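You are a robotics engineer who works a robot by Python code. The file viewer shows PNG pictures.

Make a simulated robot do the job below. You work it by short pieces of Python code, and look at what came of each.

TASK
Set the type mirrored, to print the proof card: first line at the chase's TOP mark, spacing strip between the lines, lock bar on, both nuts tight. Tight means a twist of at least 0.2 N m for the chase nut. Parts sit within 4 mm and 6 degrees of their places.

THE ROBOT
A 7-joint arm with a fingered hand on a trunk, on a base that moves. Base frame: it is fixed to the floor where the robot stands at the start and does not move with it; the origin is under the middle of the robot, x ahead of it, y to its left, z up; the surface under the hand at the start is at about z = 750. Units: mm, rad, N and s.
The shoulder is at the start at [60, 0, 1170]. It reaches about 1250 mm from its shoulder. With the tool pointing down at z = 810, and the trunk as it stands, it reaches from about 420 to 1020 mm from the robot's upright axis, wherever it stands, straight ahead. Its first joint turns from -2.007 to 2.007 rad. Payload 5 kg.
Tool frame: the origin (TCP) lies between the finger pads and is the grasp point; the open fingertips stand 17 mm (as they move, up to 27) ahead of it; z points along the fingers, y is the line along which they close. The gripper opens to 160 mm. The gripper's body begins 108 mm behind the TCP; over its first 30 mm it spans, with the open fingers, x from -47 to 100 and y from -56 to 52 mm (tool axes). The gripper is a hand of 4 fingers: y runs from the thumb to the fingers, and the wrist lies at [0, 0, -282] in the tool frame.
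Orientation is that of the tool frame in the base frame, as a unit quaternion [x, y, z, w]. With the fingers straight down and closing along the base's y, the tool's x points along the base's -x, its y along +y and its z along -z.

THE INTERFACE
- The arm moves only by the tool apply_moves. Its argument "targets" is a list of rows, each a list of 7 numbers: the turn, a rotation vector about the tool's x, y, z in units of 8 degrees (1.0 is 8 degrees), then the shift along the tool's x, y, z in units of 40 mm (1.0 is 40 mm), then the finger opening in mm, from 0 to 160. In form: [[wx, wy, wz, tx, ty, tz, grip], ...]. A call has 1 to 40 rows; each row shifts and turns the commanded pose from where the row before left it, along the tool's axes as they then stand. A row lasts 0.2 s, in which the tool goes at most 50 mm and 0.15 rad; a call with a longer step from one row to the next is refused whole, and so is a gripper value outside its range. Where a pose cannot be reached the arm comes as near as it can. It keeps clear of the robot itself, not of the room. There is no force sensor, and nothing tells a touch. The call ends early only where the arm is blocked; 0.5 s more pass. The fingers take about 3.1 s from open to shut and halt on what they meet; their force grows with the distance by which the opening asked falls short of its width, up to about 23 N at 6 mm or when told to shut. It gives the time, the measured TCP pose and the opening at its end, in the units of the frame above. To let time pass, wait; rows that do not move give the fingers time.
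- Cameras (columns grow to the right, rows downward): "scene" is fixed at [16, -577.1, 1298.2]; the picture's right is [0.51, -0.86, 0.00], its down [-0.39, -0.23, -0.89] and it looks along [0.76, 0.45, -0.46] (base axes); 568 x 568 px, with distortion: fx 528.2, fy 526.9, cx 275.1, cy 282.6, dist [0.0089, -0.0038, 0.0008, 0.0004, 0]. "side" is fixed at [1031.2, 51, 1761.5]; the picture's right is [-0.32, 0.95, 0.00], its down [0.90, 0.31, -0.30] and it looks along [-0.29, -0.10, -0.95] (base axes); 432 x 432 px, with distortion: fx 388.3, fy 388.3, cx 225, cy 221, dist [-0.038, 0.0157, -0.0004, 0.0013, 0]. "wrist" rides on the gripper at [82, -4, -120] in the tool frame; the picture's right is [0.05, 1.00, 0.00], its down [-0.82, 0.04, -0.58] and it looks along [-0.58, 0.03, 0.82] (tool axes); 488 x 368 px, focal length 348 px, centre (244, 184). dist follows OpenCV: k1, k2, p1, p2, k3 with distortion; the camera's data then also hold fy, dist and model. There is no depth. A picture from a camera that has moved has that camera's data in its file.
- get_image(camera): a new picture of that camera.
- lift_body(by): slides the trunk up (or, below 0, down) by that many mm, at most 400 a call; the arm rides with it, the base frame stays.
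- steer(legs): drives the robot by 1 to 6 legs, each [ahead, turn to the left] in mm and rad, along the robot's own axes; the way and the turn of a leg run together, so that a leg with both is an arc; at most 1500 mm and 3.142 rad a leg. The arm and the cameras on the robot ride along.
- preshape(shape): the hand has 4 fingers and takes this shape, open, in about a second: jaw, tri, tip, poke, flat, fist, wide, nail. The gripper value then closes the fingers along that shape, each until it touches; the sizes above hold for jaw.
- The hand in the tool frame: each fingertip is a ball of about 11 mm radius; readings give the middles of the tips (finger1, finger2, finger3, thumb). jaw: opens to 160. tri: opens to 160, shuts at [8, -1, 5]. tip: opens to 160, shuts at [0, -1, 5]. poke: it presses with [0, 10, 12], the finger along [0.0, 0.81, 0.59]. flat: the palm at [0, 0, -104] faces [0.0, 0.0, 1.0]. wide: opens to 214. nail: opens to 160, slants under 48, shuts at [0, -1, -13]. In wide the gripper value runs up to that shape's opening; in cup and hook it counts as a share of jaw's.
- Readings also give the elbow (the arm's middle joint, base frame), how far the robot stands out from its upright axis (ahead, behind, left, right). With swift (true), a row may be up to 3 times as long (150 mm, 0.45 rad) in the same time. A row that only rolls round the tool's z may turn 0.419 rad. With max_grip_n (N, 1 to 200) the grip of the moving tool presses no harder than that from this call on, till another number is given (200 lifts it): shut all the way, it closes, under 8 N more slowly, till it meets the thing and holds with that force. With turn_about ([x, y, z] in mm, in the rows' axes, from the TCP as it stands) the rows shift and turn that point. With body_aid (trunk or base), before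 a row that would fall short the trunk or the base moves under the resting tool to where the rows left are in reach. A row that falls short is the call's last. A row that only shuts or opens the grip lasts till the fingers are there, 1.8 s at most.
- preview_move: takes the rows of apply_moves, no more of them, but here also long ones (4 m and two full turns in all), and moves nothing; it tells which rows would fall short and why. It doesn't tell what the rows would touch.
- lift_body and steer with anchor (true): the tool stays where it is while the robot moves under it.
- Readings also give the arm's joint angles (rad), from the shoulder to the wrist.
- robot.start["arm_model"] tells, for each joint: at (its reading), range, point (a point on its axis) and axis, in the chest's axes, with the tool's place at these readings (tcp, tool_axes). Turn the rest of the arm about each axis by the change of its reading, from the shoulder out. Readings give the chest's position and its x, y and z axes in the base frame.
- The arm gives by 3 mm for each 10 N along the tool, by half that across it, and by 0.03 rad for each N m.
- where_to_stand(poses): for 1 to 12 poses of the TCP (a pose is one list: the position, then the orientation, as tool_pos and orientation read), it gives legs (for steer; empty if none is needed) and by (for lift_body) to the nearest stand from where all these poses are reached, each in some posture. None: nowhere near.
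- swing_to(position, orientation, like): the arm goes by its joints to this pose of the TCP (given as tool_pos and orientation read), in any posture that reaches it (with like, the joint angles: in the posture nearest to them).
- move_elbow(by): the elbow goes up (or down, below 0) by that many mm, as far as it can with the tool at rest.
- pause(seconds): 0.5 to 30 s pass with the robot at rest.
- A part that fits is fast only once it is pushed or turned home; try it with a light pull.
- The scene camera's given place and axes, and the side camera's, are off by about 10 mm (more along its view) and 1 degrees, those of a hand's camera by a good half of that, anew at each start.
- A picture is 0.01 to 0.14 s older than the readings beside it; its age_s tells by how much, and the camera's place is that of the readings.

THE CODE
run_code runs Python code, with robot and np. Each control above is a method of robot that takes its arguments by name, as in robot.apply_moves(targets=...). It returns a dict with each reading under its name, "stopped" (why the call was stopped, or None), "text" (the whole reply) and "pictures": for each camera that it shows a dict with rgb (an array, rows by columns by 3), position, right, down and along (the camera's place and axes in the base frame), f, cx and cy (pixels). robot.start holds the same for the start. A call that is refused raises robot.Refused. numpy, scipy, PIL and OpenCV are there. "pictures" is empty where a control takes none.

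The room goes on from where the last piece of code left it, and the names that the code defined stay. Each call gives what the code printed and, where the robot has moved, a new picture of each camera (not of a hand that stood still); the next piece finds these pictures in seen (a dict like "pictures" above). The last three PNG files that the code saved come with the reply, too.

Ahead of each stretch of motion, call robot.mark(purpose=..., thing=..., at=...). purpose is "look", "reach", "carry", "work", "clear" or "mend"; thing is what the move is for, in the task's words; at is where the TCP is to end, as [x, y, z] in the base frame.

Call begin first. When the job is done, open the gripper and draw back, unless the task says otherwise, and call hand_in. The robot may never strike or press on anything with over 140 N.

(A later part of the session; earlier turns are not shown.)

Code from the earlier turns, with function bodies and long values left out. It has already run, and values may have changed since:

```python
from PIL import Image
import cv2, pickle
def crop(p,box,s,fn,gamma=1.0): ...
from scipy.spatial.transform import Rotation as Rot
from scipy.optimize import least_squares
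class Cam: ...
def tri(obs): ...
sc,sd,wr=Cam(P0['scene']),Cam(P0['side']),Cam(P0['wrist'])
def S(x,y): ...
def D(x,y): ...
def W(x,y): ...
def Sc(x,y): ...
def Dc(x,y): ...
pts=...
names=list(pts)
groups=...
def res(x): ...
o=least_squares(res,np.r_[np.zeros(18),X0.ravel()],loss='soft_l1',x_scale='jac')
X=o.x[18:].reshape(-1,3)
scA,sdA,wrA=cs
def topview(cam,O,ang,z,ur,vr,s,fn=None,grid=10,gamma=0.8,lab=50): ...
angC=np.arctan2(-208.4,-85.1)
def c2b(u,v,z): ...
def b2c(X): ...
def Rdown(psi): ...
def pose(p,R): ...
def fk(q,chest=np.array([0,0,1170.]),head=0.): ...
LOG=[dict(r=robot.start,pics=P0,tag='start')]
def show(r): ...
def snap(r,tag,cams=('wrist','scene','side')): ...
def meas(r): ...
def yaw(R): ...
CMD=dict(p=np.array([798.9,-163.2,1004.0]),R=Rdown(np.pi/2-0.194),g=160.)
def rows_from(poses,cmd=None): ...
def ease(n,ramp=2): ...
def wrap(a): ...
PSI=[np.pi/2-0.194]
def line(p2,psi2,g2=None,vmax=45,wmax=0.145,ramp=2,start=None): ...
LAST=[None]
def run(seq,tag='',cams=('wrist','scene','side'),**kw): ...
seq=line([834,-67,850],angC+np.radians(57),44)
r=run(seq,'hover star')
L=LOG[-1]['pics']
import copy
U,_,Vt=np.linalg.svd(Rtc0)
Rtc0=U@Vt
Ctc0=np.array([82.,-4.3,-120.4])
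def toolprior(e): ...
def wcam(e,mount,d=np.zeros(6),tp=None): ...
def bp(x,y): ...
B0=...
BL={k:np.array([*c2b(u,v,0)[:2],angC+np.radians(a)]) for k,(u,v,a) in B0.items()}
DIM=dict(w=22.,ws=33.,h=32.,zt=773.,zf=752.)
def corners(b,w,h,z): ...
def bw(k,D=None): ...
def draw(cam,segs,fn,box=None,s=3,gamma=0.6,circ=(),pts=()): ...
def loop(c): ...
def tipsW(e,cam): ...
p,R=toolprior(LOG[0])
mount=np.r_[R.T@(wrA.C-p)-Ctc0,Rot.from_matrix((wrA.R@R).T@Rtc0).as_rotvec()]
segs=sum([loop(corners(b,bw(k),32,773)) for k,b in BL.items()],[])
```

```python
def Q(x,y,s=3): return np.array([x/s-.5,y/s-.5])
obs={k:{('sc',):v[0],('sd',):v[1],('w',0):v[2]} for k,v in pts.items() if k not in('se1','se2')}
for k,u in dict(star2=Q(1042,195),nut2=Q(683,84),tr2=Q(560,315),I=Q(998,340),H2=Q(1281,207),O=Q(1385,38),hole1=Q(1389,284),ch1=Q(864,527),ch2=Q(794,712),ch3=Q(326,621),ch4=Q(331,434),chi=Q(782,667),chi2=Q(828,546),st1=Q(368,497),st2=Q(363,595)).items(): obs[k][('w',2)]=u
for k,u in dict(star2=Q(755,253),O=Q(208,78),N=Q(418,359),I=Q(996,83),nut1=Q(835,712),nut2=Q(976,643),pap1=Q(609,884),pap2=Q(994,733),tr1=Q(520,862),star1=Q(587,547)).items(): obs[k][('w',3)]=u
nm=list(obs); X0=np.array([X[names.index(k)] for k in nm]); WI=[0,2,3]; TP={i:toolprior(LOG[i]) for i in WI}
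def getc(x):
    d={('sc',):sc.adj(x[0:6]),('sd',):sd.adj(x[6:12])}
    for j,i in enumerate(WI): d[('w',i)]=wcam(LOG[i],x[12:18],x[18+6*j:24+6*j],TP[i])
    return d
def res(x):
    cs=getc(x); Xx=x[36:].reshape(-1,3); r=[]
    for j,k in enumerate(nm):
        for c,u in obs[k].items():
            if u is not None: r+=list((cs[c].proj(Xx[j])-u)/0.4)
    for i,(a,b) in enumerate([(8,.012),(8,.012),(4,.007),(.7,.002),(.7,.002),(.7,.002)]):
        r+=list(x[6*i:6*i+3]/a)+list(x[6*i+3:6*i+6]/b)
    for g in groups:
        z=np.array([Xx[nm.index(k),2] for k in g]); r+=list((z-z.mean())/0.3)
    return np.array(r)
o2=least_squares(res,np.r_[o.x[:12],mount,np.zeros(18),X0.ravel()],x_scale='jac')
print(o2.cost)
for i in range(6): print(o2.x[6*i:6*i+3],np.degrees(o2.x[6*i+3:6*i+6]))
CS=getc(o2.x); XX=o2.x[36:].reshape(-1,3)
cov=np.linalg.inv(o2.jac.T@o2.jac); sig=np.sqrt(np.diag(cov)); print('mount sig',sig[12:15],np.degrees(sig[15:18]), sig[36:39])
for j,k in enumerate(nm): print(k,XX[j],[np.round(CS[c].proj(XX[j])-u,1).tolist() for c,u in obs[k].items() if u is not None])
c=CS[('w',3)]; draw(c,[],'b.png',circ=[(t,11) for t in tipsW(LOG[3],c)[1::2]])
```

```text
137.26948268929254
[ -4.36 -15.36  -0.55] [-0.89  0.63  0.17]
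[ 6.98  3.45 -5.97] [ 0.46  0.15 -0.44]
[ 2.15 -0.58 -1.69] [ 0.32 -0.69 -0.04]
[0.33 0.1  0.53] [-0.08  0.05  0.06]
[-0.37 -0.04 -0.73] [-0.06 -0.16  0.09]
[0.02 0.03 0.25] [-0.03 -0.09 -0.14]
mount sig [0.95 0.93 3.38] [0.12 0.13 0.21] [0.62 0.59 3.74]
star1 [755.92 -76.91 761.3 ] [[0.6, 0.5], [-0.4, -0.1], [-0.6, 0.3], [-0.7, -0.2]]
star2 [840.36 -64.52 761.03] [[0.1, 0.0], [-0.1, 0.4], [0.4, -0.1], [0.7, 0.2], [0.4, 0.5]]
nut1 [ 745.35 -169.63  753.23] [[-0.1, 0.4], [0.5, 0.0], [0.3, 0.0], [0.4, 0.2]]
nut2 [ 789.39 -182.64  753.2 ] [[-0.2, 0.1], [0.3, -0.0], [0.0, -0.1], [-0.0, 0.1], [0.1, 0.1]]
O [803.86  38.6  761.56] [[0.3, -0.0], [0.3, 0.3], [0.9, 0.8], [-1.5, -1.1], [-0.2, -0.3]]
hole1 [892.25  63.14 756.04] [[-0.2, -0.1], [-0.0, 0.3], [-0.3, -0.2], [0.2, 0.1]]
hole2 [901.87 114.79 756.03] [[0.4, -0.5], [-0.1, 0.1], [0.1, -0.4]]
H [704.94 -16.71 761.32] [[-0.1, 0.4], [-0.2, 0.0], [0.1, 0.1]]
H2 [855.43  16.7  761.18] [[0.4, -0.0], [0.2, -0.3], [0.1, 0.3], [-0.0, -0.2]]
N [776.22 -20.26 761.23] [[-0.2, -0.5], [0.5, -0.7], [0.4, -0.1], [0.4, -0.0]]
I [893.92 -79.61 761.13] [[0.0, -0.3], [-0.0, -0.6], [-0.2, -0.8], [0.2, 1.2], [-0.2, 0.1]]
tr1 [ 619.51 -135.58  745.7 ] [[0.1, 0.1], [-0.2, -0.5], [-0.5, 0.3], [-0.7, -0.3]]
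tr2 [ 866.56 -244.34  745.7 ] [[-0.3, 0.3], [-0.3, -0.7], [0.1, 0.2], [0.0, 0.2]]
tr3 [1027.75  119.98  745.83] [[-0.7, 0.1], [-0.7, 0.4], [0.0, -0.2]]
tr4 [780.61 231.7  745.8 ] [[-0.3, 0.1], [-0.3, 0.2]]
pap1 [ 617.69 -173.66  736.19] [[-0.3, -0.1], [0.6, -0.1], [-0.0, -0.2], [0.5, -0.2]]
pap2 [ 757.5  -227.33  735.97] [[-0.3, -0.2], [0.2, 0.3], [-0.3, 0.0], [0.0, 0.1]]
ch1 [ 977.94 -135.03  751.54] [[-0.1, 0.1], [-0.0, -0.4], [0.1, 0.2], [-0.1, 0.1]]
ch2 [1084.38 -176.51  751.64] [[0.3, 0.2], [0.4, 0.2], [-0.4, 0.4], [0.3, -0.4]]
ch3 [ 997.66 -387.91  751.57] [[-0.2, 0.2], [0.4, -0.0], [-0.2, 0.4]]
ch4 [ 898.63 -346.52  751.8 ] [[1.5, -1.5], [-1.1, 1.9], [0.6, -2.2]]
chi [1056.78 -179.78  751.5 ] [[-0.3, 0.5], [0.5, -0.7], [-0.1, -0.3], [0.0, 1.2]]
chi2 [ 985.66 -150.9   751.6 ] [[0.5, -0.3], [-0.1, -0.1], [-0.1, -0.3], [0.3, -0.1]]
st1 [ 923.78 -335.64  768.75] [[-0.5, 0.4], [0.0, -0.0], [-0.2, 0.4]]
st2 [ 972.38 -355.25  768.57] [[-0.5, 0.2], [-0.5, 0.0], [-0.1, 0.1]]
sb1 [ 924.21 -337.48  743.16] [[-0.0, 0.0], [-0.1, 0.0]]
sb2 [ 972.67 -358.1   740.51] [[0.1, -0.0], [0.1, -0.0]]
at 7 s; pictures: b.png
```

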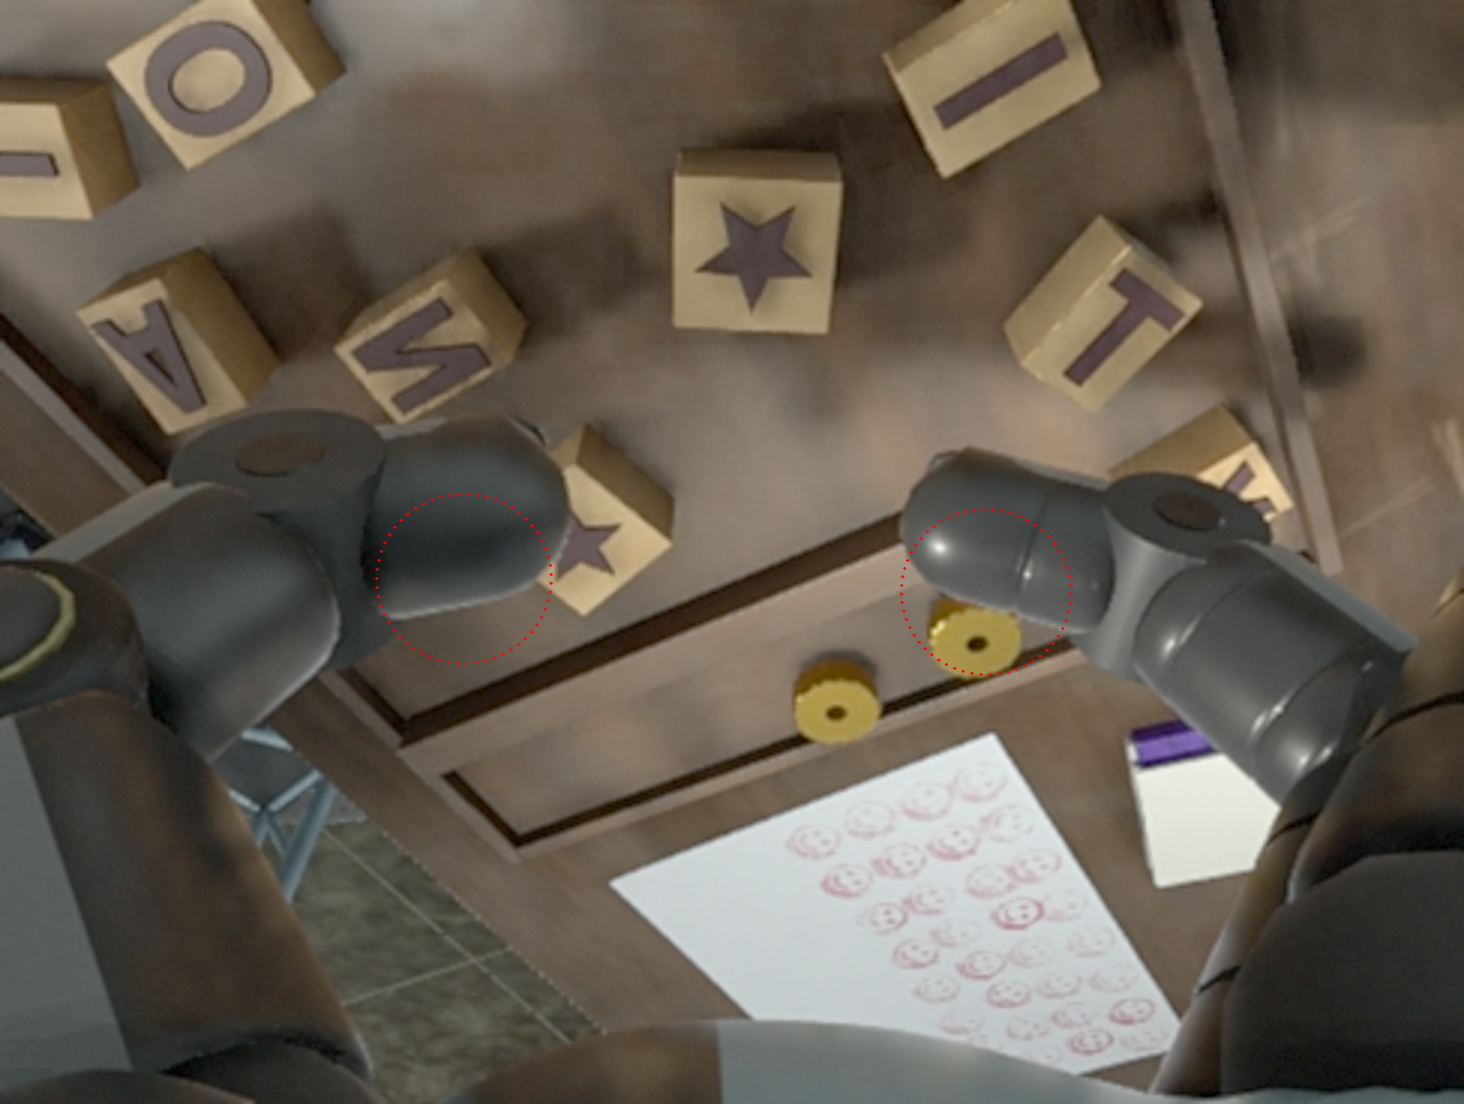

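```python
def O_(x,y,s,ox,oy): return np.array([ox+x/s-.5,oy+y/s-.5])
tipobs=[(3,('sc',),1,O_(705,553,10,205,195)),(3,('sc',),3,O_(362,552,10,205,195)),(3,('sc',),2,O_(1170,603,10,205,195)),
(0,('sc',),0,O_(210,782,9,95,120)),(0,('sc',),1,O_(340,735,9,95,120)),(0,('sc',),2,O_(450,692,9,95,120)),(0,('sc',),3,O_(1095,920,9,95,120)),
(3,('w',3),1,Q(975,523)),(3,('w',3),3,Q(482,513))]
obs['ch4']={('sc',):None,('sd',):obs['ch4'][('sd',)],('w',2):obs['ch4'][('w',2)]}
def res2(x):
    r=list(res(x)); cs=getc(x)
    for i,ck,j,u in tipobs:
        t=tipsW(LOG[i],cs[('w',i)])[j]; r+=list((cs[ck].proj(t)-u)/(0.7 if ck[0]=='sc' else 2.0))
    return np.array(r)
o3=least_squares(res2,o2.x,x_scale='jac',loss='soft_l1')
print(o3.cost, res2(o3.x)[-18:])
for i in range(6): print(o3.x[6*i:6*i+3],np.degrees(o3.x[6*i+3:6*i+6]))
CS=getc(o3.x); XX=o3.x[36:].reshape(-1,3)
cov=np.linalg.inv(o3.jac.T@o3.jac); sig=np.sqrt(np.diag(cov)); print('mount sig',sig[12:15],np.degrees(sig[15:18]), sig[36:39])
for j,k in enumerate(nm): print(k,XX[j])
c=CS[('w',3)]; draw(c,[],'b.png',box=(100,110,400,230),s=4,circ=list(zip(tipsW(LOG[3],c)[1::2],(10,12))))
c2=copy.copy(CS[('sc',)]); c2.rgb=LOG[3]['pics']['scene']['rgb']; draw(c2,[],'a.png',box=(205,195,335,275),s=10,circ=list(zip(tipsW(LOG[3],c),(10,10,10,12))))
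c=CS[('w',2)]; draw(c,[],'c.png',circ=list(zip(tipsW(LOG[2],c)[1::2],(10,12))))
```

```text
76.19175042946495 [-0.38 -0.22 -0.2  -0.5  -0.91 -0.24  1.96  0.45 -0.4   0.05 -0.56  0.49  1.08 -2.01 -0.71  0.43  0.79 -0.4 ]
[  2.55 -12.09   6.33] [-0.77  0.49  0.22]
[5.84 3.37 0.02] [ 0.4   0.24 -0.41]
[  0.29  -0.83 -15.24] [ 0.39 -0.6  -0.16]
[ 0.21 -0.14  0.11] [-0.07 -0.01  0.  ]
[-0.45  0.72 -0.35] [0.01 0.   0.11]
[ 0.13 -0.38  0.17] [-0.05 -0.02 -0.12]
mount sig [0.8  0.86 1.  ] [0.15 0.15 0.23] [0.73 0.9  1.08]
star1 [755.73 -77.09 776.96]
star2 [839.64 -64.83 776.8 ]
nut1 [ 745.68 -169.25  768.66]
nut2 [ 789.39 -182.13  768.63]
O [803.03  36.87 777.03]
hole1 [890.79  62.   772.01]
hole2 [900.35 113.04 771.99]
H [705.26 -17.5  776.94]
H2 [854.55  16.   776.87]
N [775.95 -21.27 776.92]
I [892.7  -79.75 776.88]
tr1 [ 620.53 -135.49  761.47]
tr2 [ 865.83 -243.21  761.58]
tr3 [1025.18  118.43  761.69]
tr4 [780.42 228.65 761.65]
pap1 [ 618.93 -173.6   751.63]
pap2 [ 757.8  -226.48  751.45]
ch1 [ 976.02 -134.48  767.48]
ch2 [1081.41 -175.42  767.57]
ch3 [ 995.81 -384.94  767.49]
ch4 [ 900.43 -346.16  767.6 ]
chi [1055.02 -178.77  767.48]
chi2 [ 983.82 -150.25  767.52]
st1 [ 922.72 -333.43  784.53]
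st2 [ 970.93 -352.8   784.31]
sb1 [ 922.7  -335.05  758.71]
sb2 [ 970.74 -355.39  756.13]
at 7 s; pictures: b.png, a.png, c.png
```

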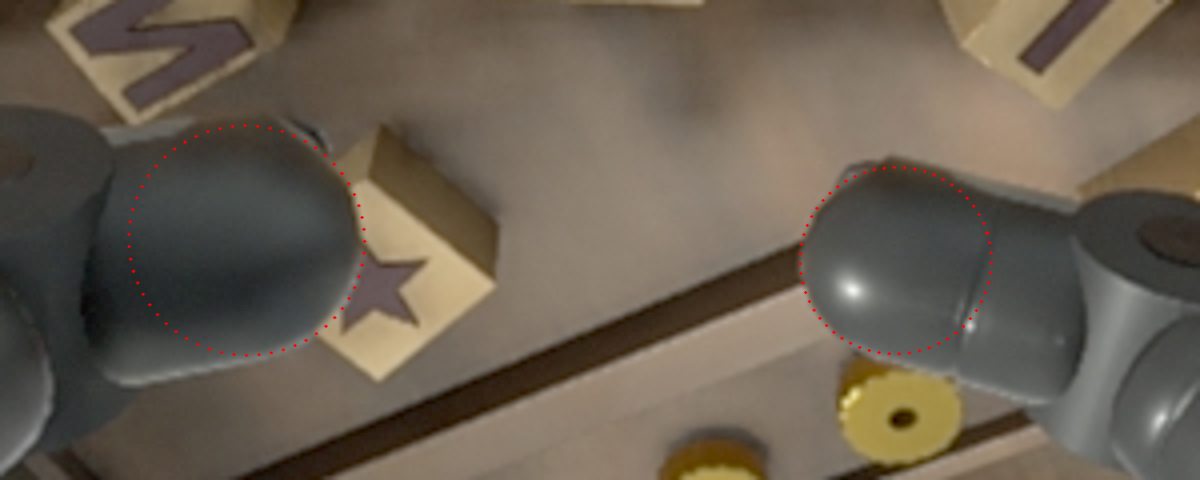

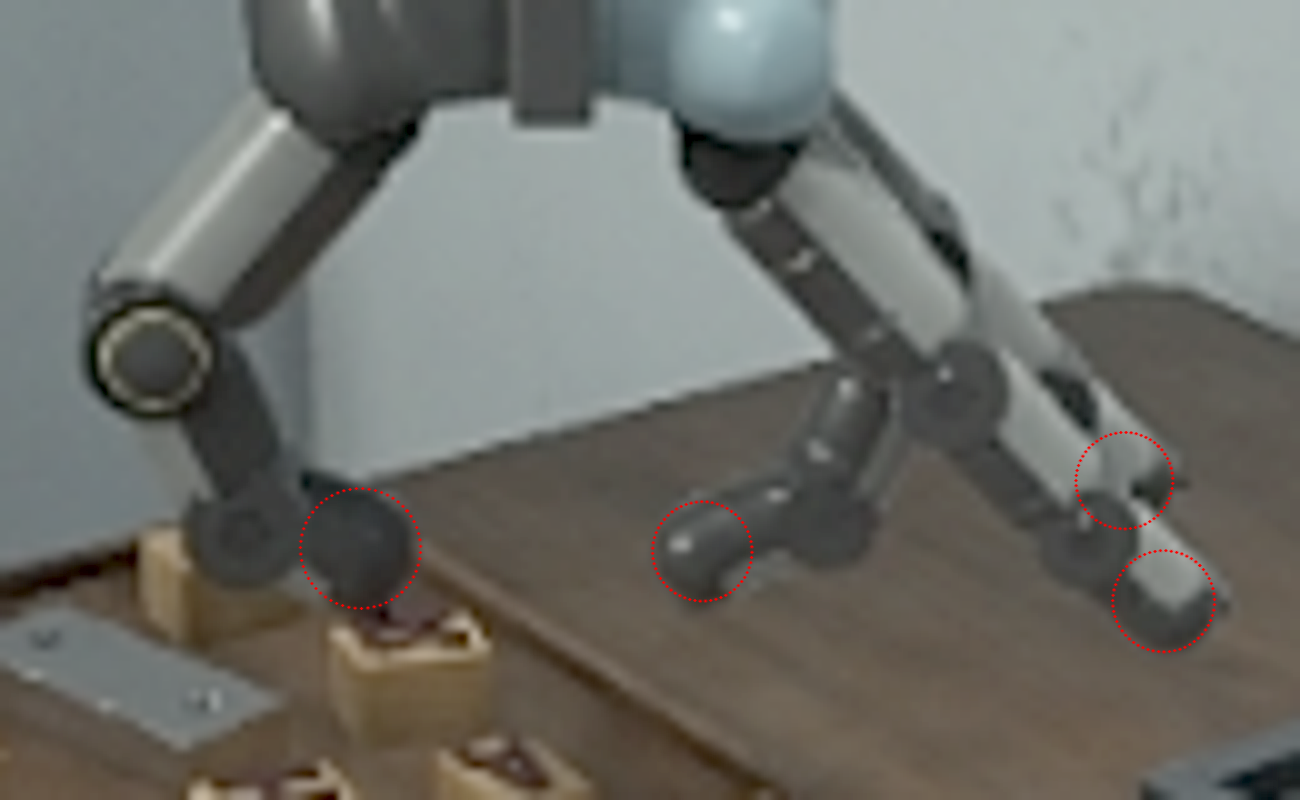

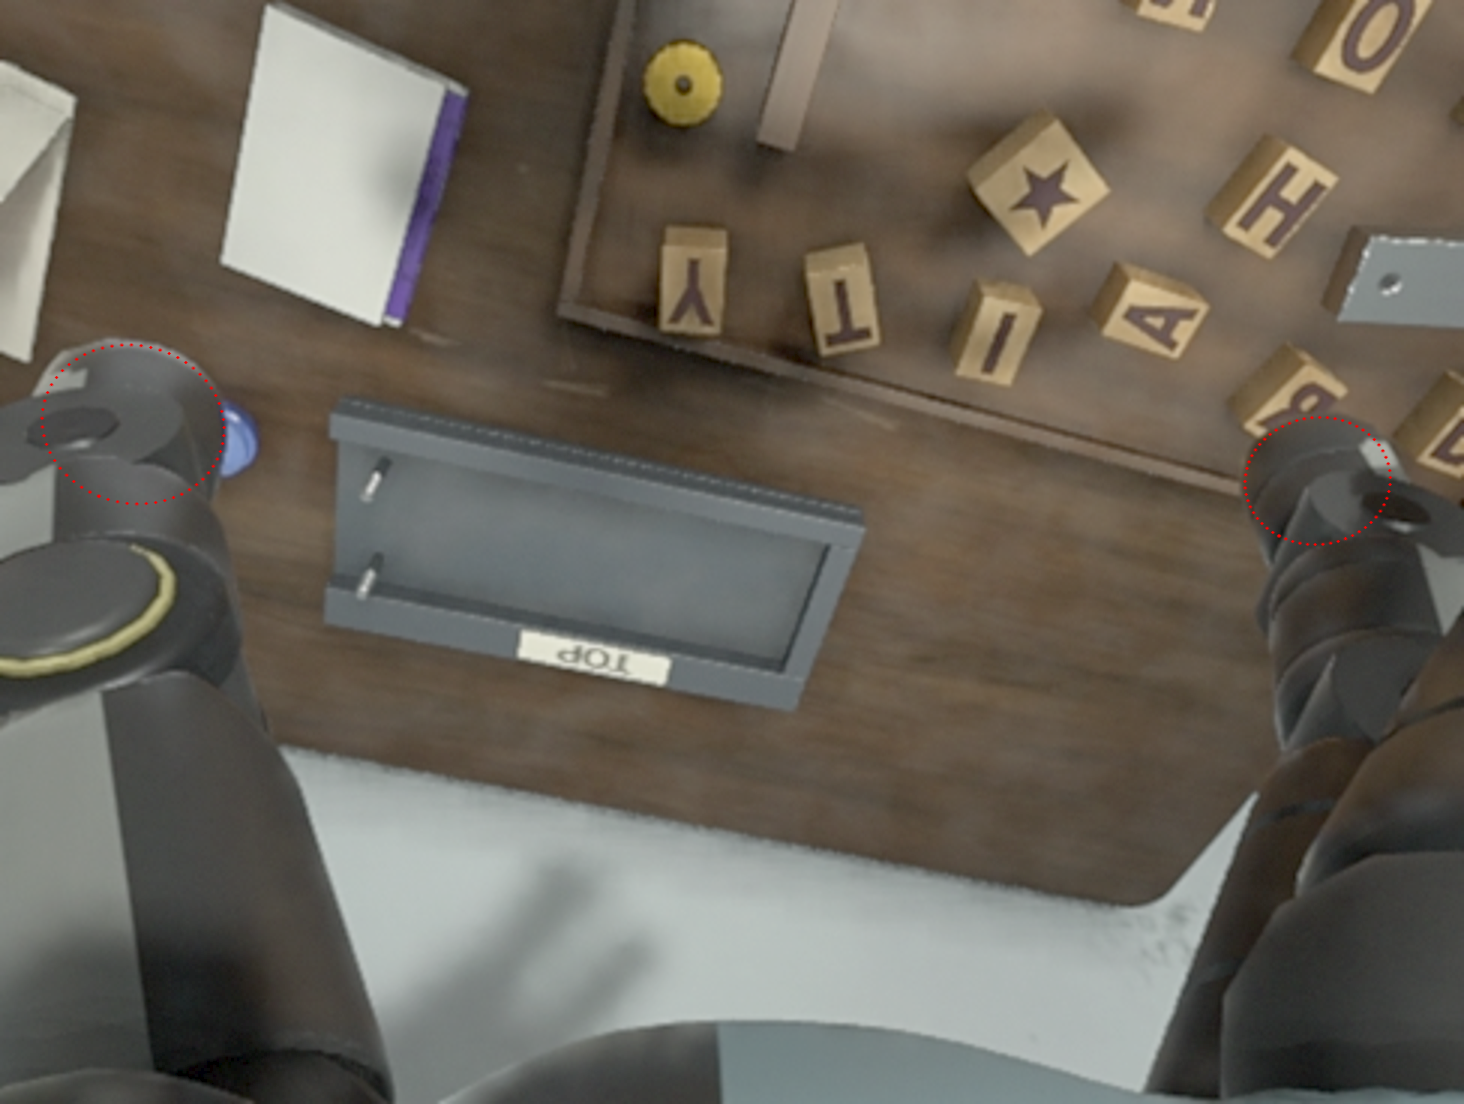

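```python
def box(x,y,a,x0,x1,y0,y1,z0,z1): return (x,y,a,x0,x1,y0,y1,z0,z1)   # a = angle of the box's own x axis
def boxc(b):
    x,y,a,x0,x1,y0,y1,z0,z1=b; c,s=np.cos(a),np.sin(a)
    L=np.array([[x0,y0],[x1,y0],[x1,y1],[x0,y1]]); XY=np.c_[x+c*L[:,0]-s*L[:,1],y+s*L[:,0]+c*L[:,1]]
    return np.r_[np.c_[XY,np.full(4,z1)],np.c_[XY,np.full(4,z0)]]
EI=[(0,1),(1,2),(2,3),(3,0),(4,5),(5,6),(6,7),(7,4),(0,4),(1,5),(2,6),(3,7)]
def blocked(C,Pts,boxes,eps=0.25):
    out=np.zeros(len(Pts),bool)
    for b in boxes:
        x,y,a,x0,x1,y0,y1,z0,z1=b; c,s=np.cos(a),np.sin(a); R=np.array([[c,s,0],[-s,c,0],[0,0,1]])
        o=R@(C-[x,y,0]); d=(Pts-C)@R.T; d=np.where(abs(d)<1e-9,1e-9,d)
        t1=(np.array([x0,y0,z0])+eps-o)/d; t2=(np.array([x1,y1,z1])-eps-o)/d
        tn=np.minimum(t1,t2).max(1); tf=np.maximum(t1,t2).min(1)
        out|=(tn<tf)&(tn<0.9999)&(tf>0)
    return out
def measure(cam,edges,boxes,mask=None,rng=2.5,step=7,ming=3.0,sep=2.2,trim=2.0):
    """edges: dict name->(A,B). returns list (name,t,point,normal,strength)"""
    im=cam.rgb.astype(np.float32); H,Wd=im.shape[:2]; out=[]
    vis={}
    for k,(A,B) in edges.items():
        if ((np.array([A,B])-cam.C)@cam.R[2]).min()<30: continue
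        a,b=cam.proj(A),cam.proj(B); Lp=np.linalg.norm(b-a)
        if Lp<2*trim+2 or Lp>2000: continue
        n=max(1,int((Lp-2*trim)/step)); ts=(trim+(Lp-2*trim)*(np.arange(n)+.5)/n)/Lp; hl=(Lp-2*trim)/n/2
        Pt=A+(B-A)*ts[:,None]; q=cam.proj(Pt); ok=(q[:,0]>5)&(q[:,0]<Wd-6)&(q[:,1]>5)&(q[:,1]<H-6)
        if not ok.any(): continue
        for dt in (-hl/Lp,0,hl/Lp): ok&=~blocked(cam.C,Pt+(B-A)*dt,boxes)
        if ok.any(): vis[k]=(a,b,ts[ok],q[ok],hl)
    ss=np.arange(-rng-1,rng+1.01,0.25)
    for k,(a,b,ts,qs,hl) in vis.items():
        d=(b-a)/np.linalg.norm(b-a); nrm=np.array([-d[1],d[0]])
        for t,q in zip(ts,qs):
            if mask is not None and mask[int(q[1]),int(q[0])]: continue
            near=False
            for k2,(a2,b2,*_) in vis.items():
                if k2==k: continue
                e=b2-a2; L2=np.linalg.norm(e); e=e/L2
                if abs(e@d)<0.8: continue
                tt=np.clip((q-a2)@e,0,L2); dist=np.linalg.norm(a2+tt*e-q)
                if 0.15<dist<sep: near=True;break
            if near: continue
            al=np.linspace(-hl,hl,7); G=q+ss[:,None,None]*nrm+al[None,:,None]*d
            pr=cv2.remap(im,G[...,0].astype(np.float32),G[...,1].astype(np.float32),cv2.INTER_CUBIC).mean(1)
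            g=np.linalg.norm(pr[4:]-pr[:-4],axis=1)/np.sqrt(3); s2=ss[2:-2]
            gw=g*np.exp(-0.5*(s2/(rng*1.1))**2); pk=[i for i in range(1,len(g)-1) if g[i]>=g[i-1] and g[i]>g[i+1]]
            if not pk: continue
            i=max(pk,key=lambda i:gw[i])
            if g[i]<ming: continue
            lo=i;hi=i
            while lo>0 and g[lo-1]>0.55*g[i] and g[lo-1]<=g[lo]: lo-=1
            while hi<len(g)-1 and g[hi+1]>0.55*g[i] and g[hi+1]<=g[hi]: hi+=1
            wv=g[lo:hi+1]-0.55*g[i]; s0=(wv*s2[lo:hi+1]).sum()/wv.sum()
            out.append((k,t,q+s0*nrm,nrm,g[i]))
    return out
def eres(cam,edges,M):
    if not M: return np.zeros(0)
    A=np.array([edges[m[0]][0] for m in M]);B=np.array([edges[m[0]][1] for m in M]);t=np.array([m[1] for m in M])
    q=cam.proj(A+(B-A)*t[:,None]); return ((q-np.array([m[2] for m in M]))*np.array([m[3] for m in M])).sum(1)
def ew(M): return 1/(0.2+1.5/np.array([m[4] for m in M])) if M else np.zeros(0)
def addbox(E,Bx,name,b,which=range(12)):
    c=boxc(b); Bx.append(b)
    for i in which: E[(name,i)]=(c[EI[i][0]],c[EI[i][1]])
# initial values: map old estimates through the old and new side camera
sdB=CS[('sd',)]; scB=CS[('sc',)]
def remap_pt(xy,z0=773,z1=777): return sdB.onz(sdA.proj(np.r_[xy[:2],z0]),z1)[:2]
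G=dict(w=22.2,ws=33.3,h=32.3,zt=776.5,zf=755.,cx=1055.3,cy=-178.8,ca=np.arctan2(-384.94+175.42,995.81-1081.41),Hc=79.,Lc=214.,tT=22.,tL=12.,tB=12.,zc=767.5,zcf=755.5,z0=751.5,l0=54.,l1=126.,l2=2.5,l3=20.5,
 sL=177.,sW=12.,sz=767.,bL=77.,bW=30.,bz=772.)
for k,b in BL.items():
    G[k+'x'],G[k+'y']=remap_pt(b); G[k+'a']=b[2]
h1,h2=XX[nm.index('hole1')],XX[nm.index('hole2')]; G['bx'],G['by']=(h1+h2)[:2]/2; G['ba']=np.arctan2(*(h2-h1)[1::-1])
e1=sdB.onz(D(625,377),767); e2=sdB.onz(D(848,146),767); print(e1,e2,np.linalg.norm(e1-e2)); G['sx'],G['sy']=(e1+e2)[:2]/2; G['sa']=np.arctan2(*(e1-e2)[1::-1])
def chase_model(G,E,Bx):
    x,y,a=G['cx'],G['cy'],G['ca']; Hc,Lc=G['Hc'],G['Lc']
    Bx+= [box(x,y,a,-G['tL'],Lc,0,G['tT'],G['z0'],G['zc']),box(x,y,a,-G['tL'],Lc,-Hc-G['tB'],-Hc,G['z0'],G['zc']),box(x,y,a,-G['tL'],0,-Hc-1,1,G['z0'],G['zc']),box(x,y,a,-1,Lc,-Hc-1,1,G['z0'],G['zcf'])]
    c,s=np.cos(a),np.sin(a); P=lambda u,v,z: np.array([x+c*u-s*v,y+s*u+c*v,z]); zc,zf,z0=G['zc'],G['zcf'],G['z0']; L,T,Bo=-G['tL'],G['tT'],-Hc-G['tB']
    for n,(p,q) in dict(oT=((L,T),(Lc,T)),oB=((L,Bo),(Lc,Bo)),oL=((L,Bo),(L,T)),eT=((Lc,0),(Lc,T)),eB=((Lc,Bo),(Lc,-Hc))).items():
        E[('ch',n)]=(P(*p,zc),P(*q,zc)); E[('ch',n+'0')]=(P(*p,z0),P(*q,z0))
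    for n,(p,q) in dict(iT1=((0,0),(50,0)),iT2=((130,0),(Lc,0)),iB=((0,-Hc),(Lc,-Hc)),iL=((0,-Hc),(0,0))).items(): E[('ch',n)]=(P(*p,zc),P(*q,zc))
    for n,(p,q) in dict(iT=((0,0),(Lc,0)),iB=((0,-Hc),(Lc,-Hc)),iL=((0,-Hc),(0,0))).items(): E[('ch',n+'f')]=(P(*p,zf),P(*q,zf))
    for i,sg in enumerate(loop([P(G['l0'],G['l2'],zc+.3),P(G['l1'],G['l2'],zc+.3),P(G['l1'],G['l3'],zc+.3),P(G['l0'],G['l3'],zc+.3)])): E[('lab',i)]=sg
def model(G,keys=None,extra=True):
    E={};Bx=[]
    for k in (BL if keys is None else keys):
        w=G['ws'] if k[0]=='S' else G['w']; addbox(E,Bx,k,box(G[k+'x'],G[k+'y'],G[k+'a']-np.pi/2,-w/2,w/2,-G['h']/2,G['h']/2,G['zf'],G['zt']))
    if extra:
        addbox(E,Bx,'strip',box(G['sx'],G['sy'],G['sa'],-G['sL']/2,G['sL']/2,-G['sW']/2,G['sW']/2,G['zf'],G['sz']))
        addbox(E,Bx,'bar',box(G['bx'],G['by'],G['ba'],-G['bL']/2,G['bL']/2,-G['bW']/2,G['bW']/2,G['zf'],G['bz']))
    chase_model(G,E,Bx); return E,Bx
def visdraw(cam,E,Bx,fn,M=(),**kw):
    segs=[]
    for A,B in E.values():
        t=np.linspace(0,1,13); P=A+(B-A)*t[:,None]; ok=~blocked(cam.C,(P[1:]+P[:-1])/2,Bx); segs+=[(P[i],P[i+1]) for i in range(12) if ok[i]]
    return draw(cam,segs,fn,pts=[m[2] for m in M],**kw)
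E,Bx=model(G)
for i,fn in ((0,'a.png'),(2,'b.png'),(3,'c.png')): visdraw(CS[('w',i)],E,Bx,fn)
```

```text
[ 812.56 -153.51  767.  ] [649.34 -83.47 767.  ] 177.60579643711068
at 7 s; pictures: a.png, b.png, c.png
```

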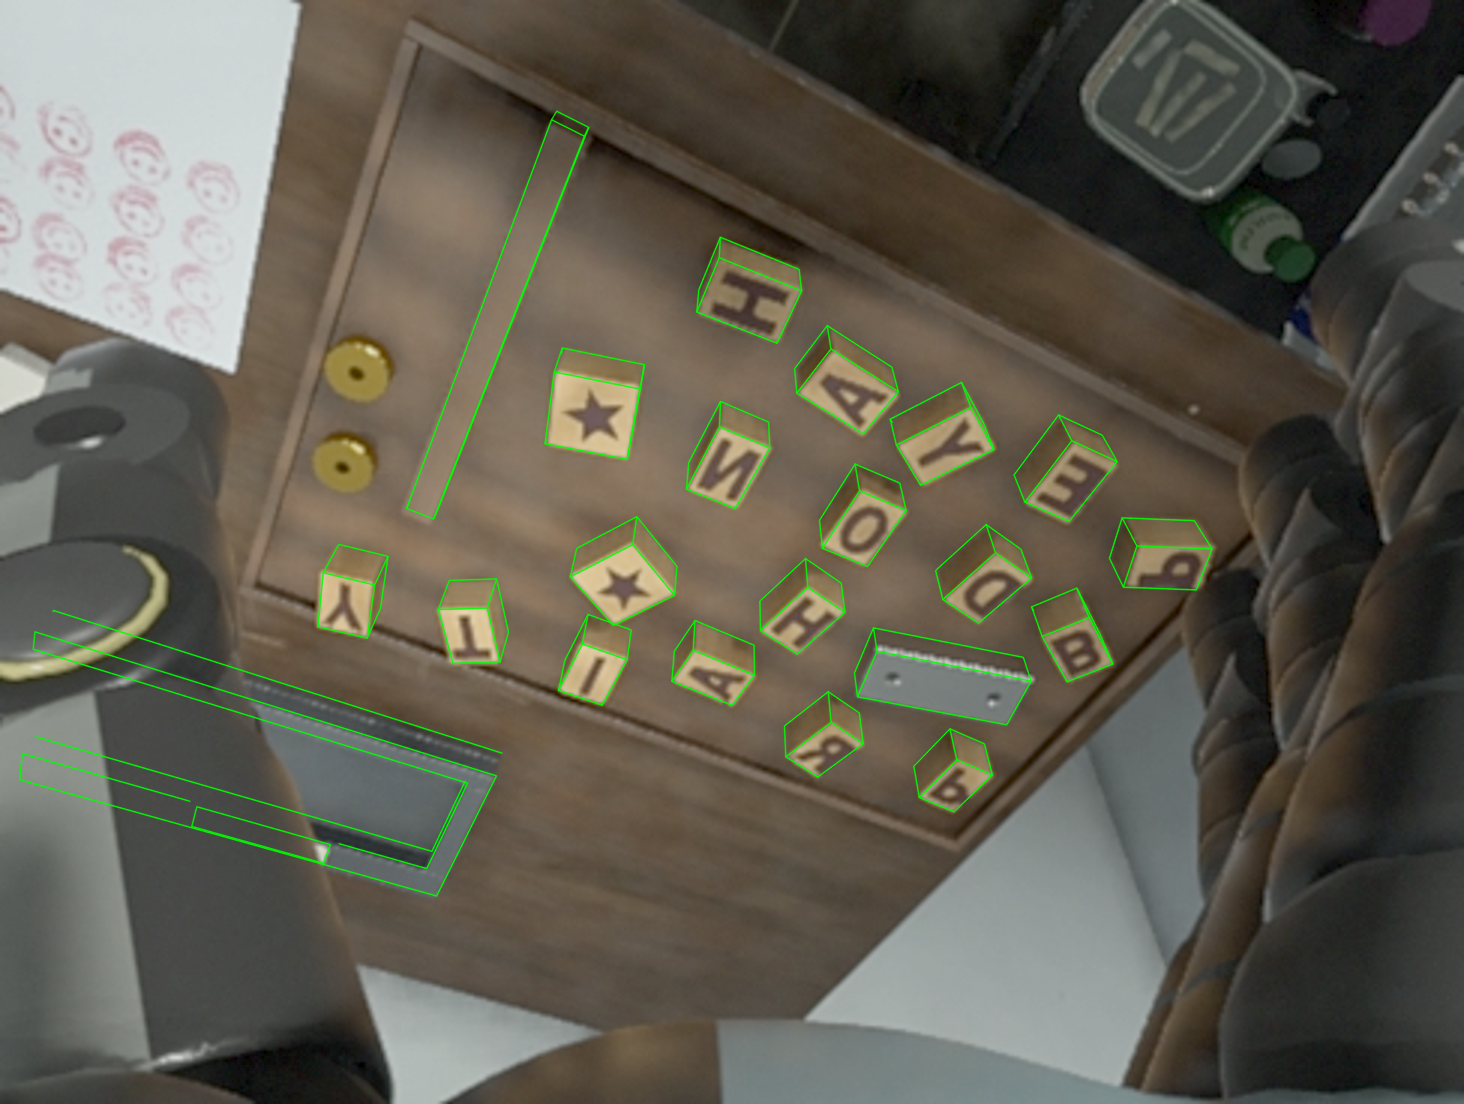

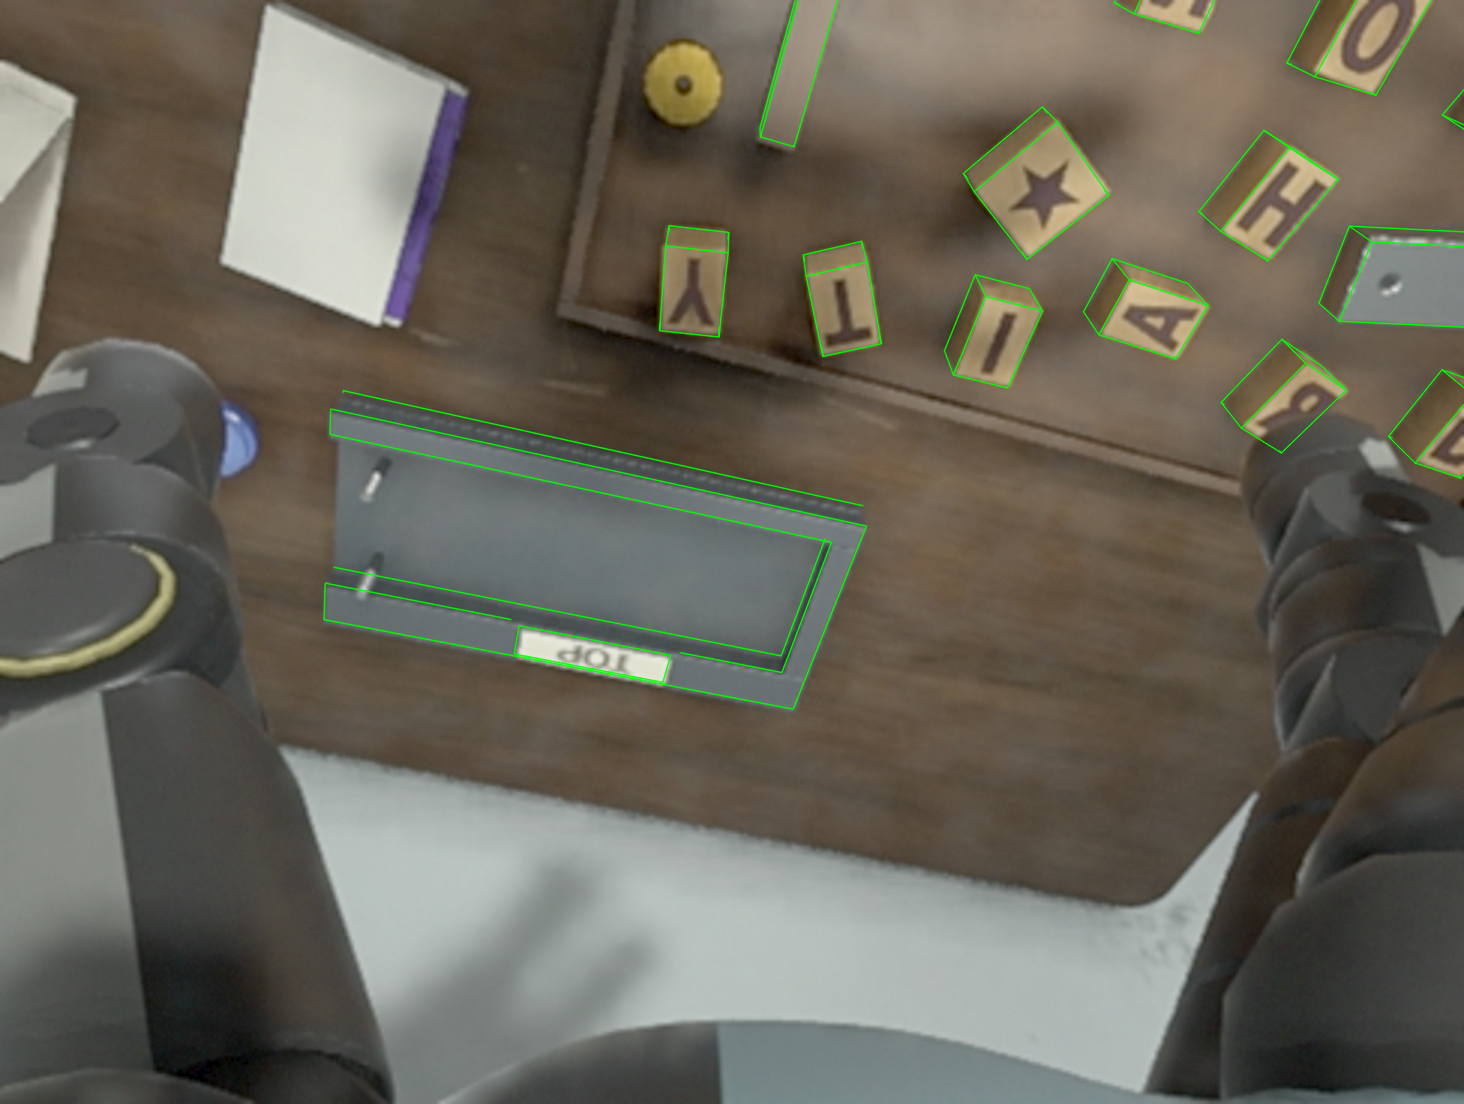

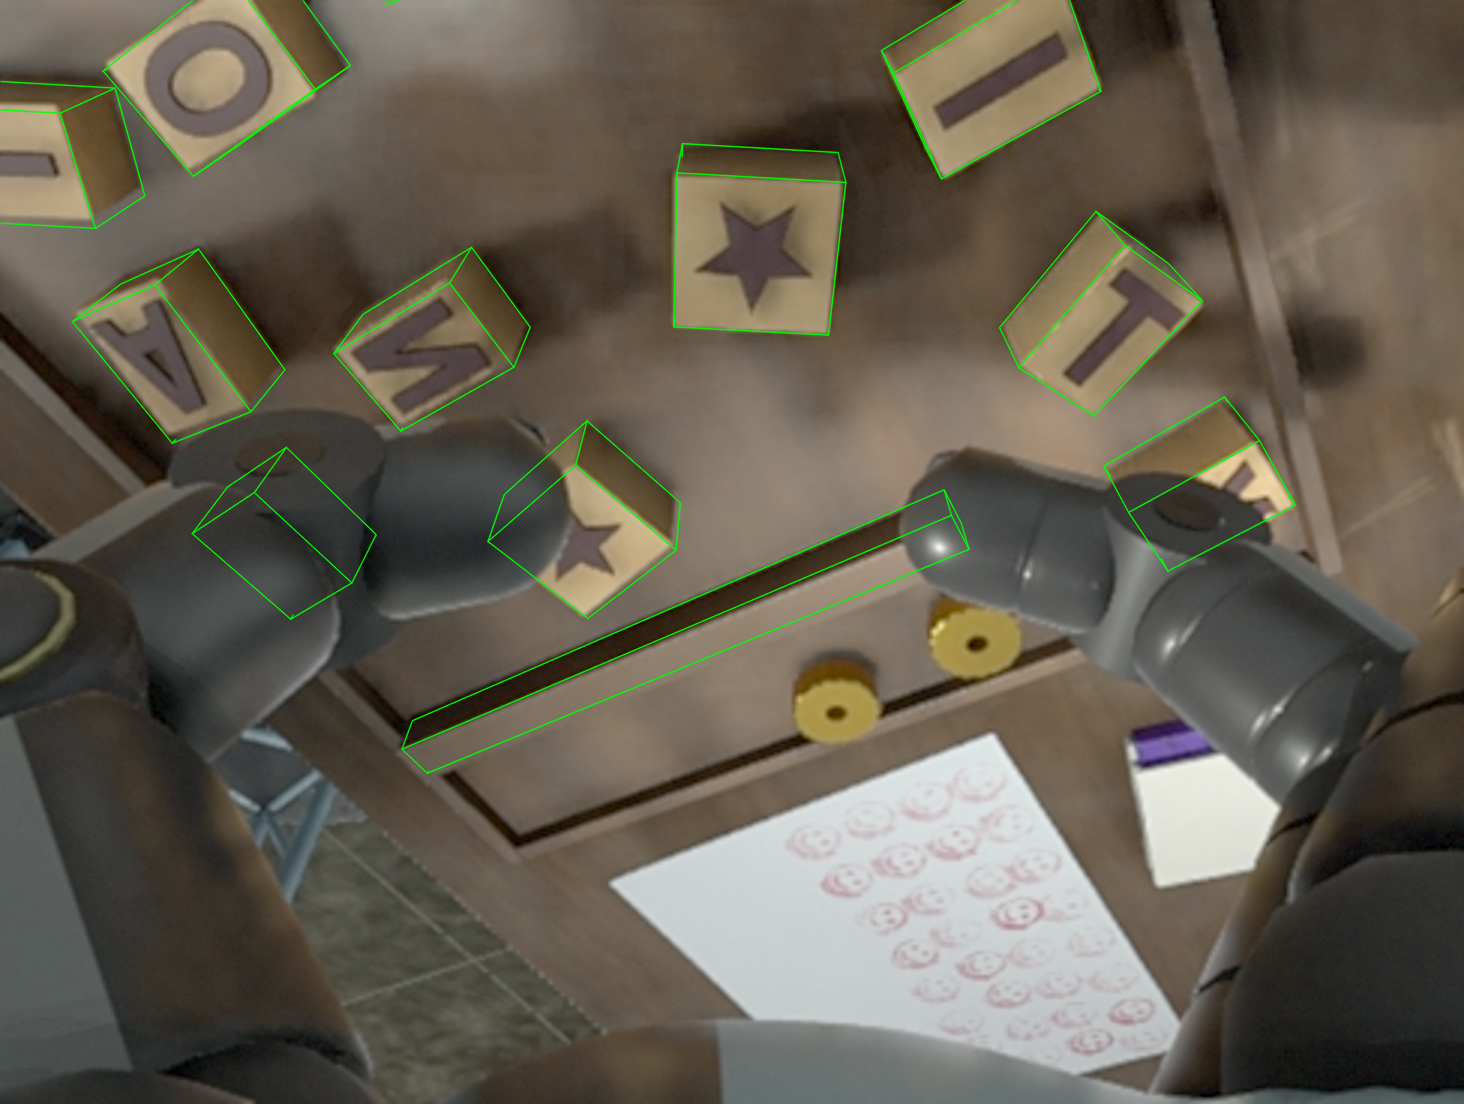

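```python
def polymask(polys,s=3,shape=(368,488)):
    m=np.zeros(shape,np.uint8)
    for p in polys: cv2.fillPoly(m,[np.round(np.array(p)/s).astype(np.int32)],1)
    return cv2.dilate(m,np.ones((7,7),np.uint8))>0
MK={0:polymask([[(0,340),(220,340),(260,700),(400,1104),(0,1104)],[(1464,200),(1230,420),(1110,1104),(1464,1104)]]),
2:polymask([[(0,340),(220,340),(260,700),(400,1104),(0,1104)],[(1464,500),(1340,410),(1240,450),(1140,1104),(1464,1104)]]),
3:polymask([[(0,540),(180,440),(260,405),(520,415),(570,480),(565,570),(400,630),(210,760),(370,1104),(0,1104)],[(900,500),(960,445),(1200,470),(1464,680),(1464,1104),(1150,1104),(1280,810),(900,570)]])}
for i in WI: LOG[i]['mask']=MK[i]
CP=dict(sc=o3.x[0:6].copy(),sd=o3.x[6:12].copy(),mount=o3.x[12:18].copy())
for j,i in enumerate(WI): CP[i]=o3.x[18+6*j:24+6*j].copy()
def cams_of(CP):
    d={'sc':sc.adj(CP['sc']),'sd':sd.adj(CP['sd'])}
    for i in CP:
        if isinstance(i,int): d[i]=wcam(LOG[i],CP['mount'],CP[i],TP[i])
    return d
def joint(G,CP,iters=3,rng=2.5):
    gk=list(G); ck=list(CP)
    def un(x): return dict(zip(gk,x[:len(gk)])),{k:x[len(gk)+6*i:len(gk)+6*i+6] for i,k in enumerate(ck)}
    x=np.r_[[G[k] for k in gk],np.concatenate([CP[k] for k in ck])]
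    for it in range(iters):
        G,CP=un(x); E,Bx=model(G); cs=cams_of(CP)
        MM={k:measure(c,E,Bx,LOG[k]['mask'] if isinstance(k,int) else None,rng=rng if isinstance(k,int) else 1.5,step=7 if isinstance(k,int) else 5,trim=2 if isinstance(k,int) else 1.5) for k,c in cs.items()}
        Wt={k:ew(M) for k,M in MM.items()}; x0=x.copy()
        def f(x):
            G,CP=un(x); E,_=model(G); cs=cams_of(CP); r=[eres(cs[k],E,M)*Wt[k] for k,M in MM.items()]
            for k in ck:
                a,b=(8,.012) if k in('sc','sd') else (10,.007) if k=='mount' else (.6,.002); r+=[CP[k][:3]/a,CP[k][3:]/b]
            for i,c,j,u in tipobs:
                c=c[0] if c[0]=='sc' else c[1]; r.append((cs[c].proj(tipsW(LOG[i],cs[i])[j])-u)/(0.7 if c=='sc' else 1.5))
            r.append((x[:len(gk)]-x0[:len(gk)])/5)
            return np.concatenate(r)
        o=least_squares(f,x,loss='soft_l1',x_scale='jac',max_nfev=12); x=o.x
        G,CP=un(x); E,_=model(G); cs=cams_of(CP); print(it,round(o.cost,1),{k:(len(M),round(float(np.median(abs(eres(cs[k],E,M)))),2)) for k,M in MM.items()})
    return G,CP,MM
import time; t=time.time()
G,CP,MM=joint(G,CP); print(time.time()-t)
print({k:round(float(v),2) for k,v in list(G.items())[:26]})
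for k,v in CP.items(): print(k,v[:3],np.degrees(v[3:]))
cs=cams_of(CP); E,Bx=model(G)
visdraw(cs[3],E,Bx,'c.png',MM[3]); visdraw(cs['sc'],E,Bx,'a.png',MM['sc'],box=(140,235,445,335),s=5);visdraw(cs[2],E,Bx,'b.png',MM[2],box=(90,0,488,250),s=4)
```

```text
0 644.7 {'sc': (303, 0.18), 'sd': (124, 0.16), 0: (298, 0.17), 2: (305, 0.09), 3: (262, 0.11)}
1 538.4 {'sc': (313, 0.17), 'sd': (121, 0.17), 0: (297, 0.17), 2: (293, 0.09), 3: (270, 0.13)}
2 553.4 {'sc': (311, 0.17), 'sd': (124, 0.17), 0: (314, 0.19), 2: (291, 0.09), 3: (270, 0.13)}
63.4171404838562
{'w': 22.11, 'ws': 33.09, 'h': 32.12, 'zt': 775.82, 'zf': 755.23, 'cx': 1055.14, 'cy': -178.74, 'ca': -1.96, 'Hc': 78.89, 'Lc': 214.8, 'tT': 22.51, 'tL': 11.39, 'tB': 11.67, 'zc': 767.41, 'zcf': 756.84, 'z0': 754.14, 'l0': 54.3, 'l1': 125.1, 'l2': 3.36, 'l3': 20.46, 'sL': 177.8, 'sW': 13.21, 'sz': 769.91, 'bL': 77.87, 'bW': 32.16, 'bz': 769.97}
sc [  2.88 -13.77   6.69] [-0.69  0.56  0.26]
sd [ 0.45  4.25 -3.23] [ 0.29 -0.   -0.46]
mount [ -0.37  -0.34 -15.7 ] [ 0.46 -0.41 -0.07]
0 [ 0.21 -0.03  0.5 ] [ 0.04 -0.    0.01]
2 [-0.14  0.43 -0.46] [0.02 0.08 0.05]
3 [-0.07 -0.38 -0.03] [-0.    0.26 -0.08]
at 7 s; pictures: c.png, a.png, b.png
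```

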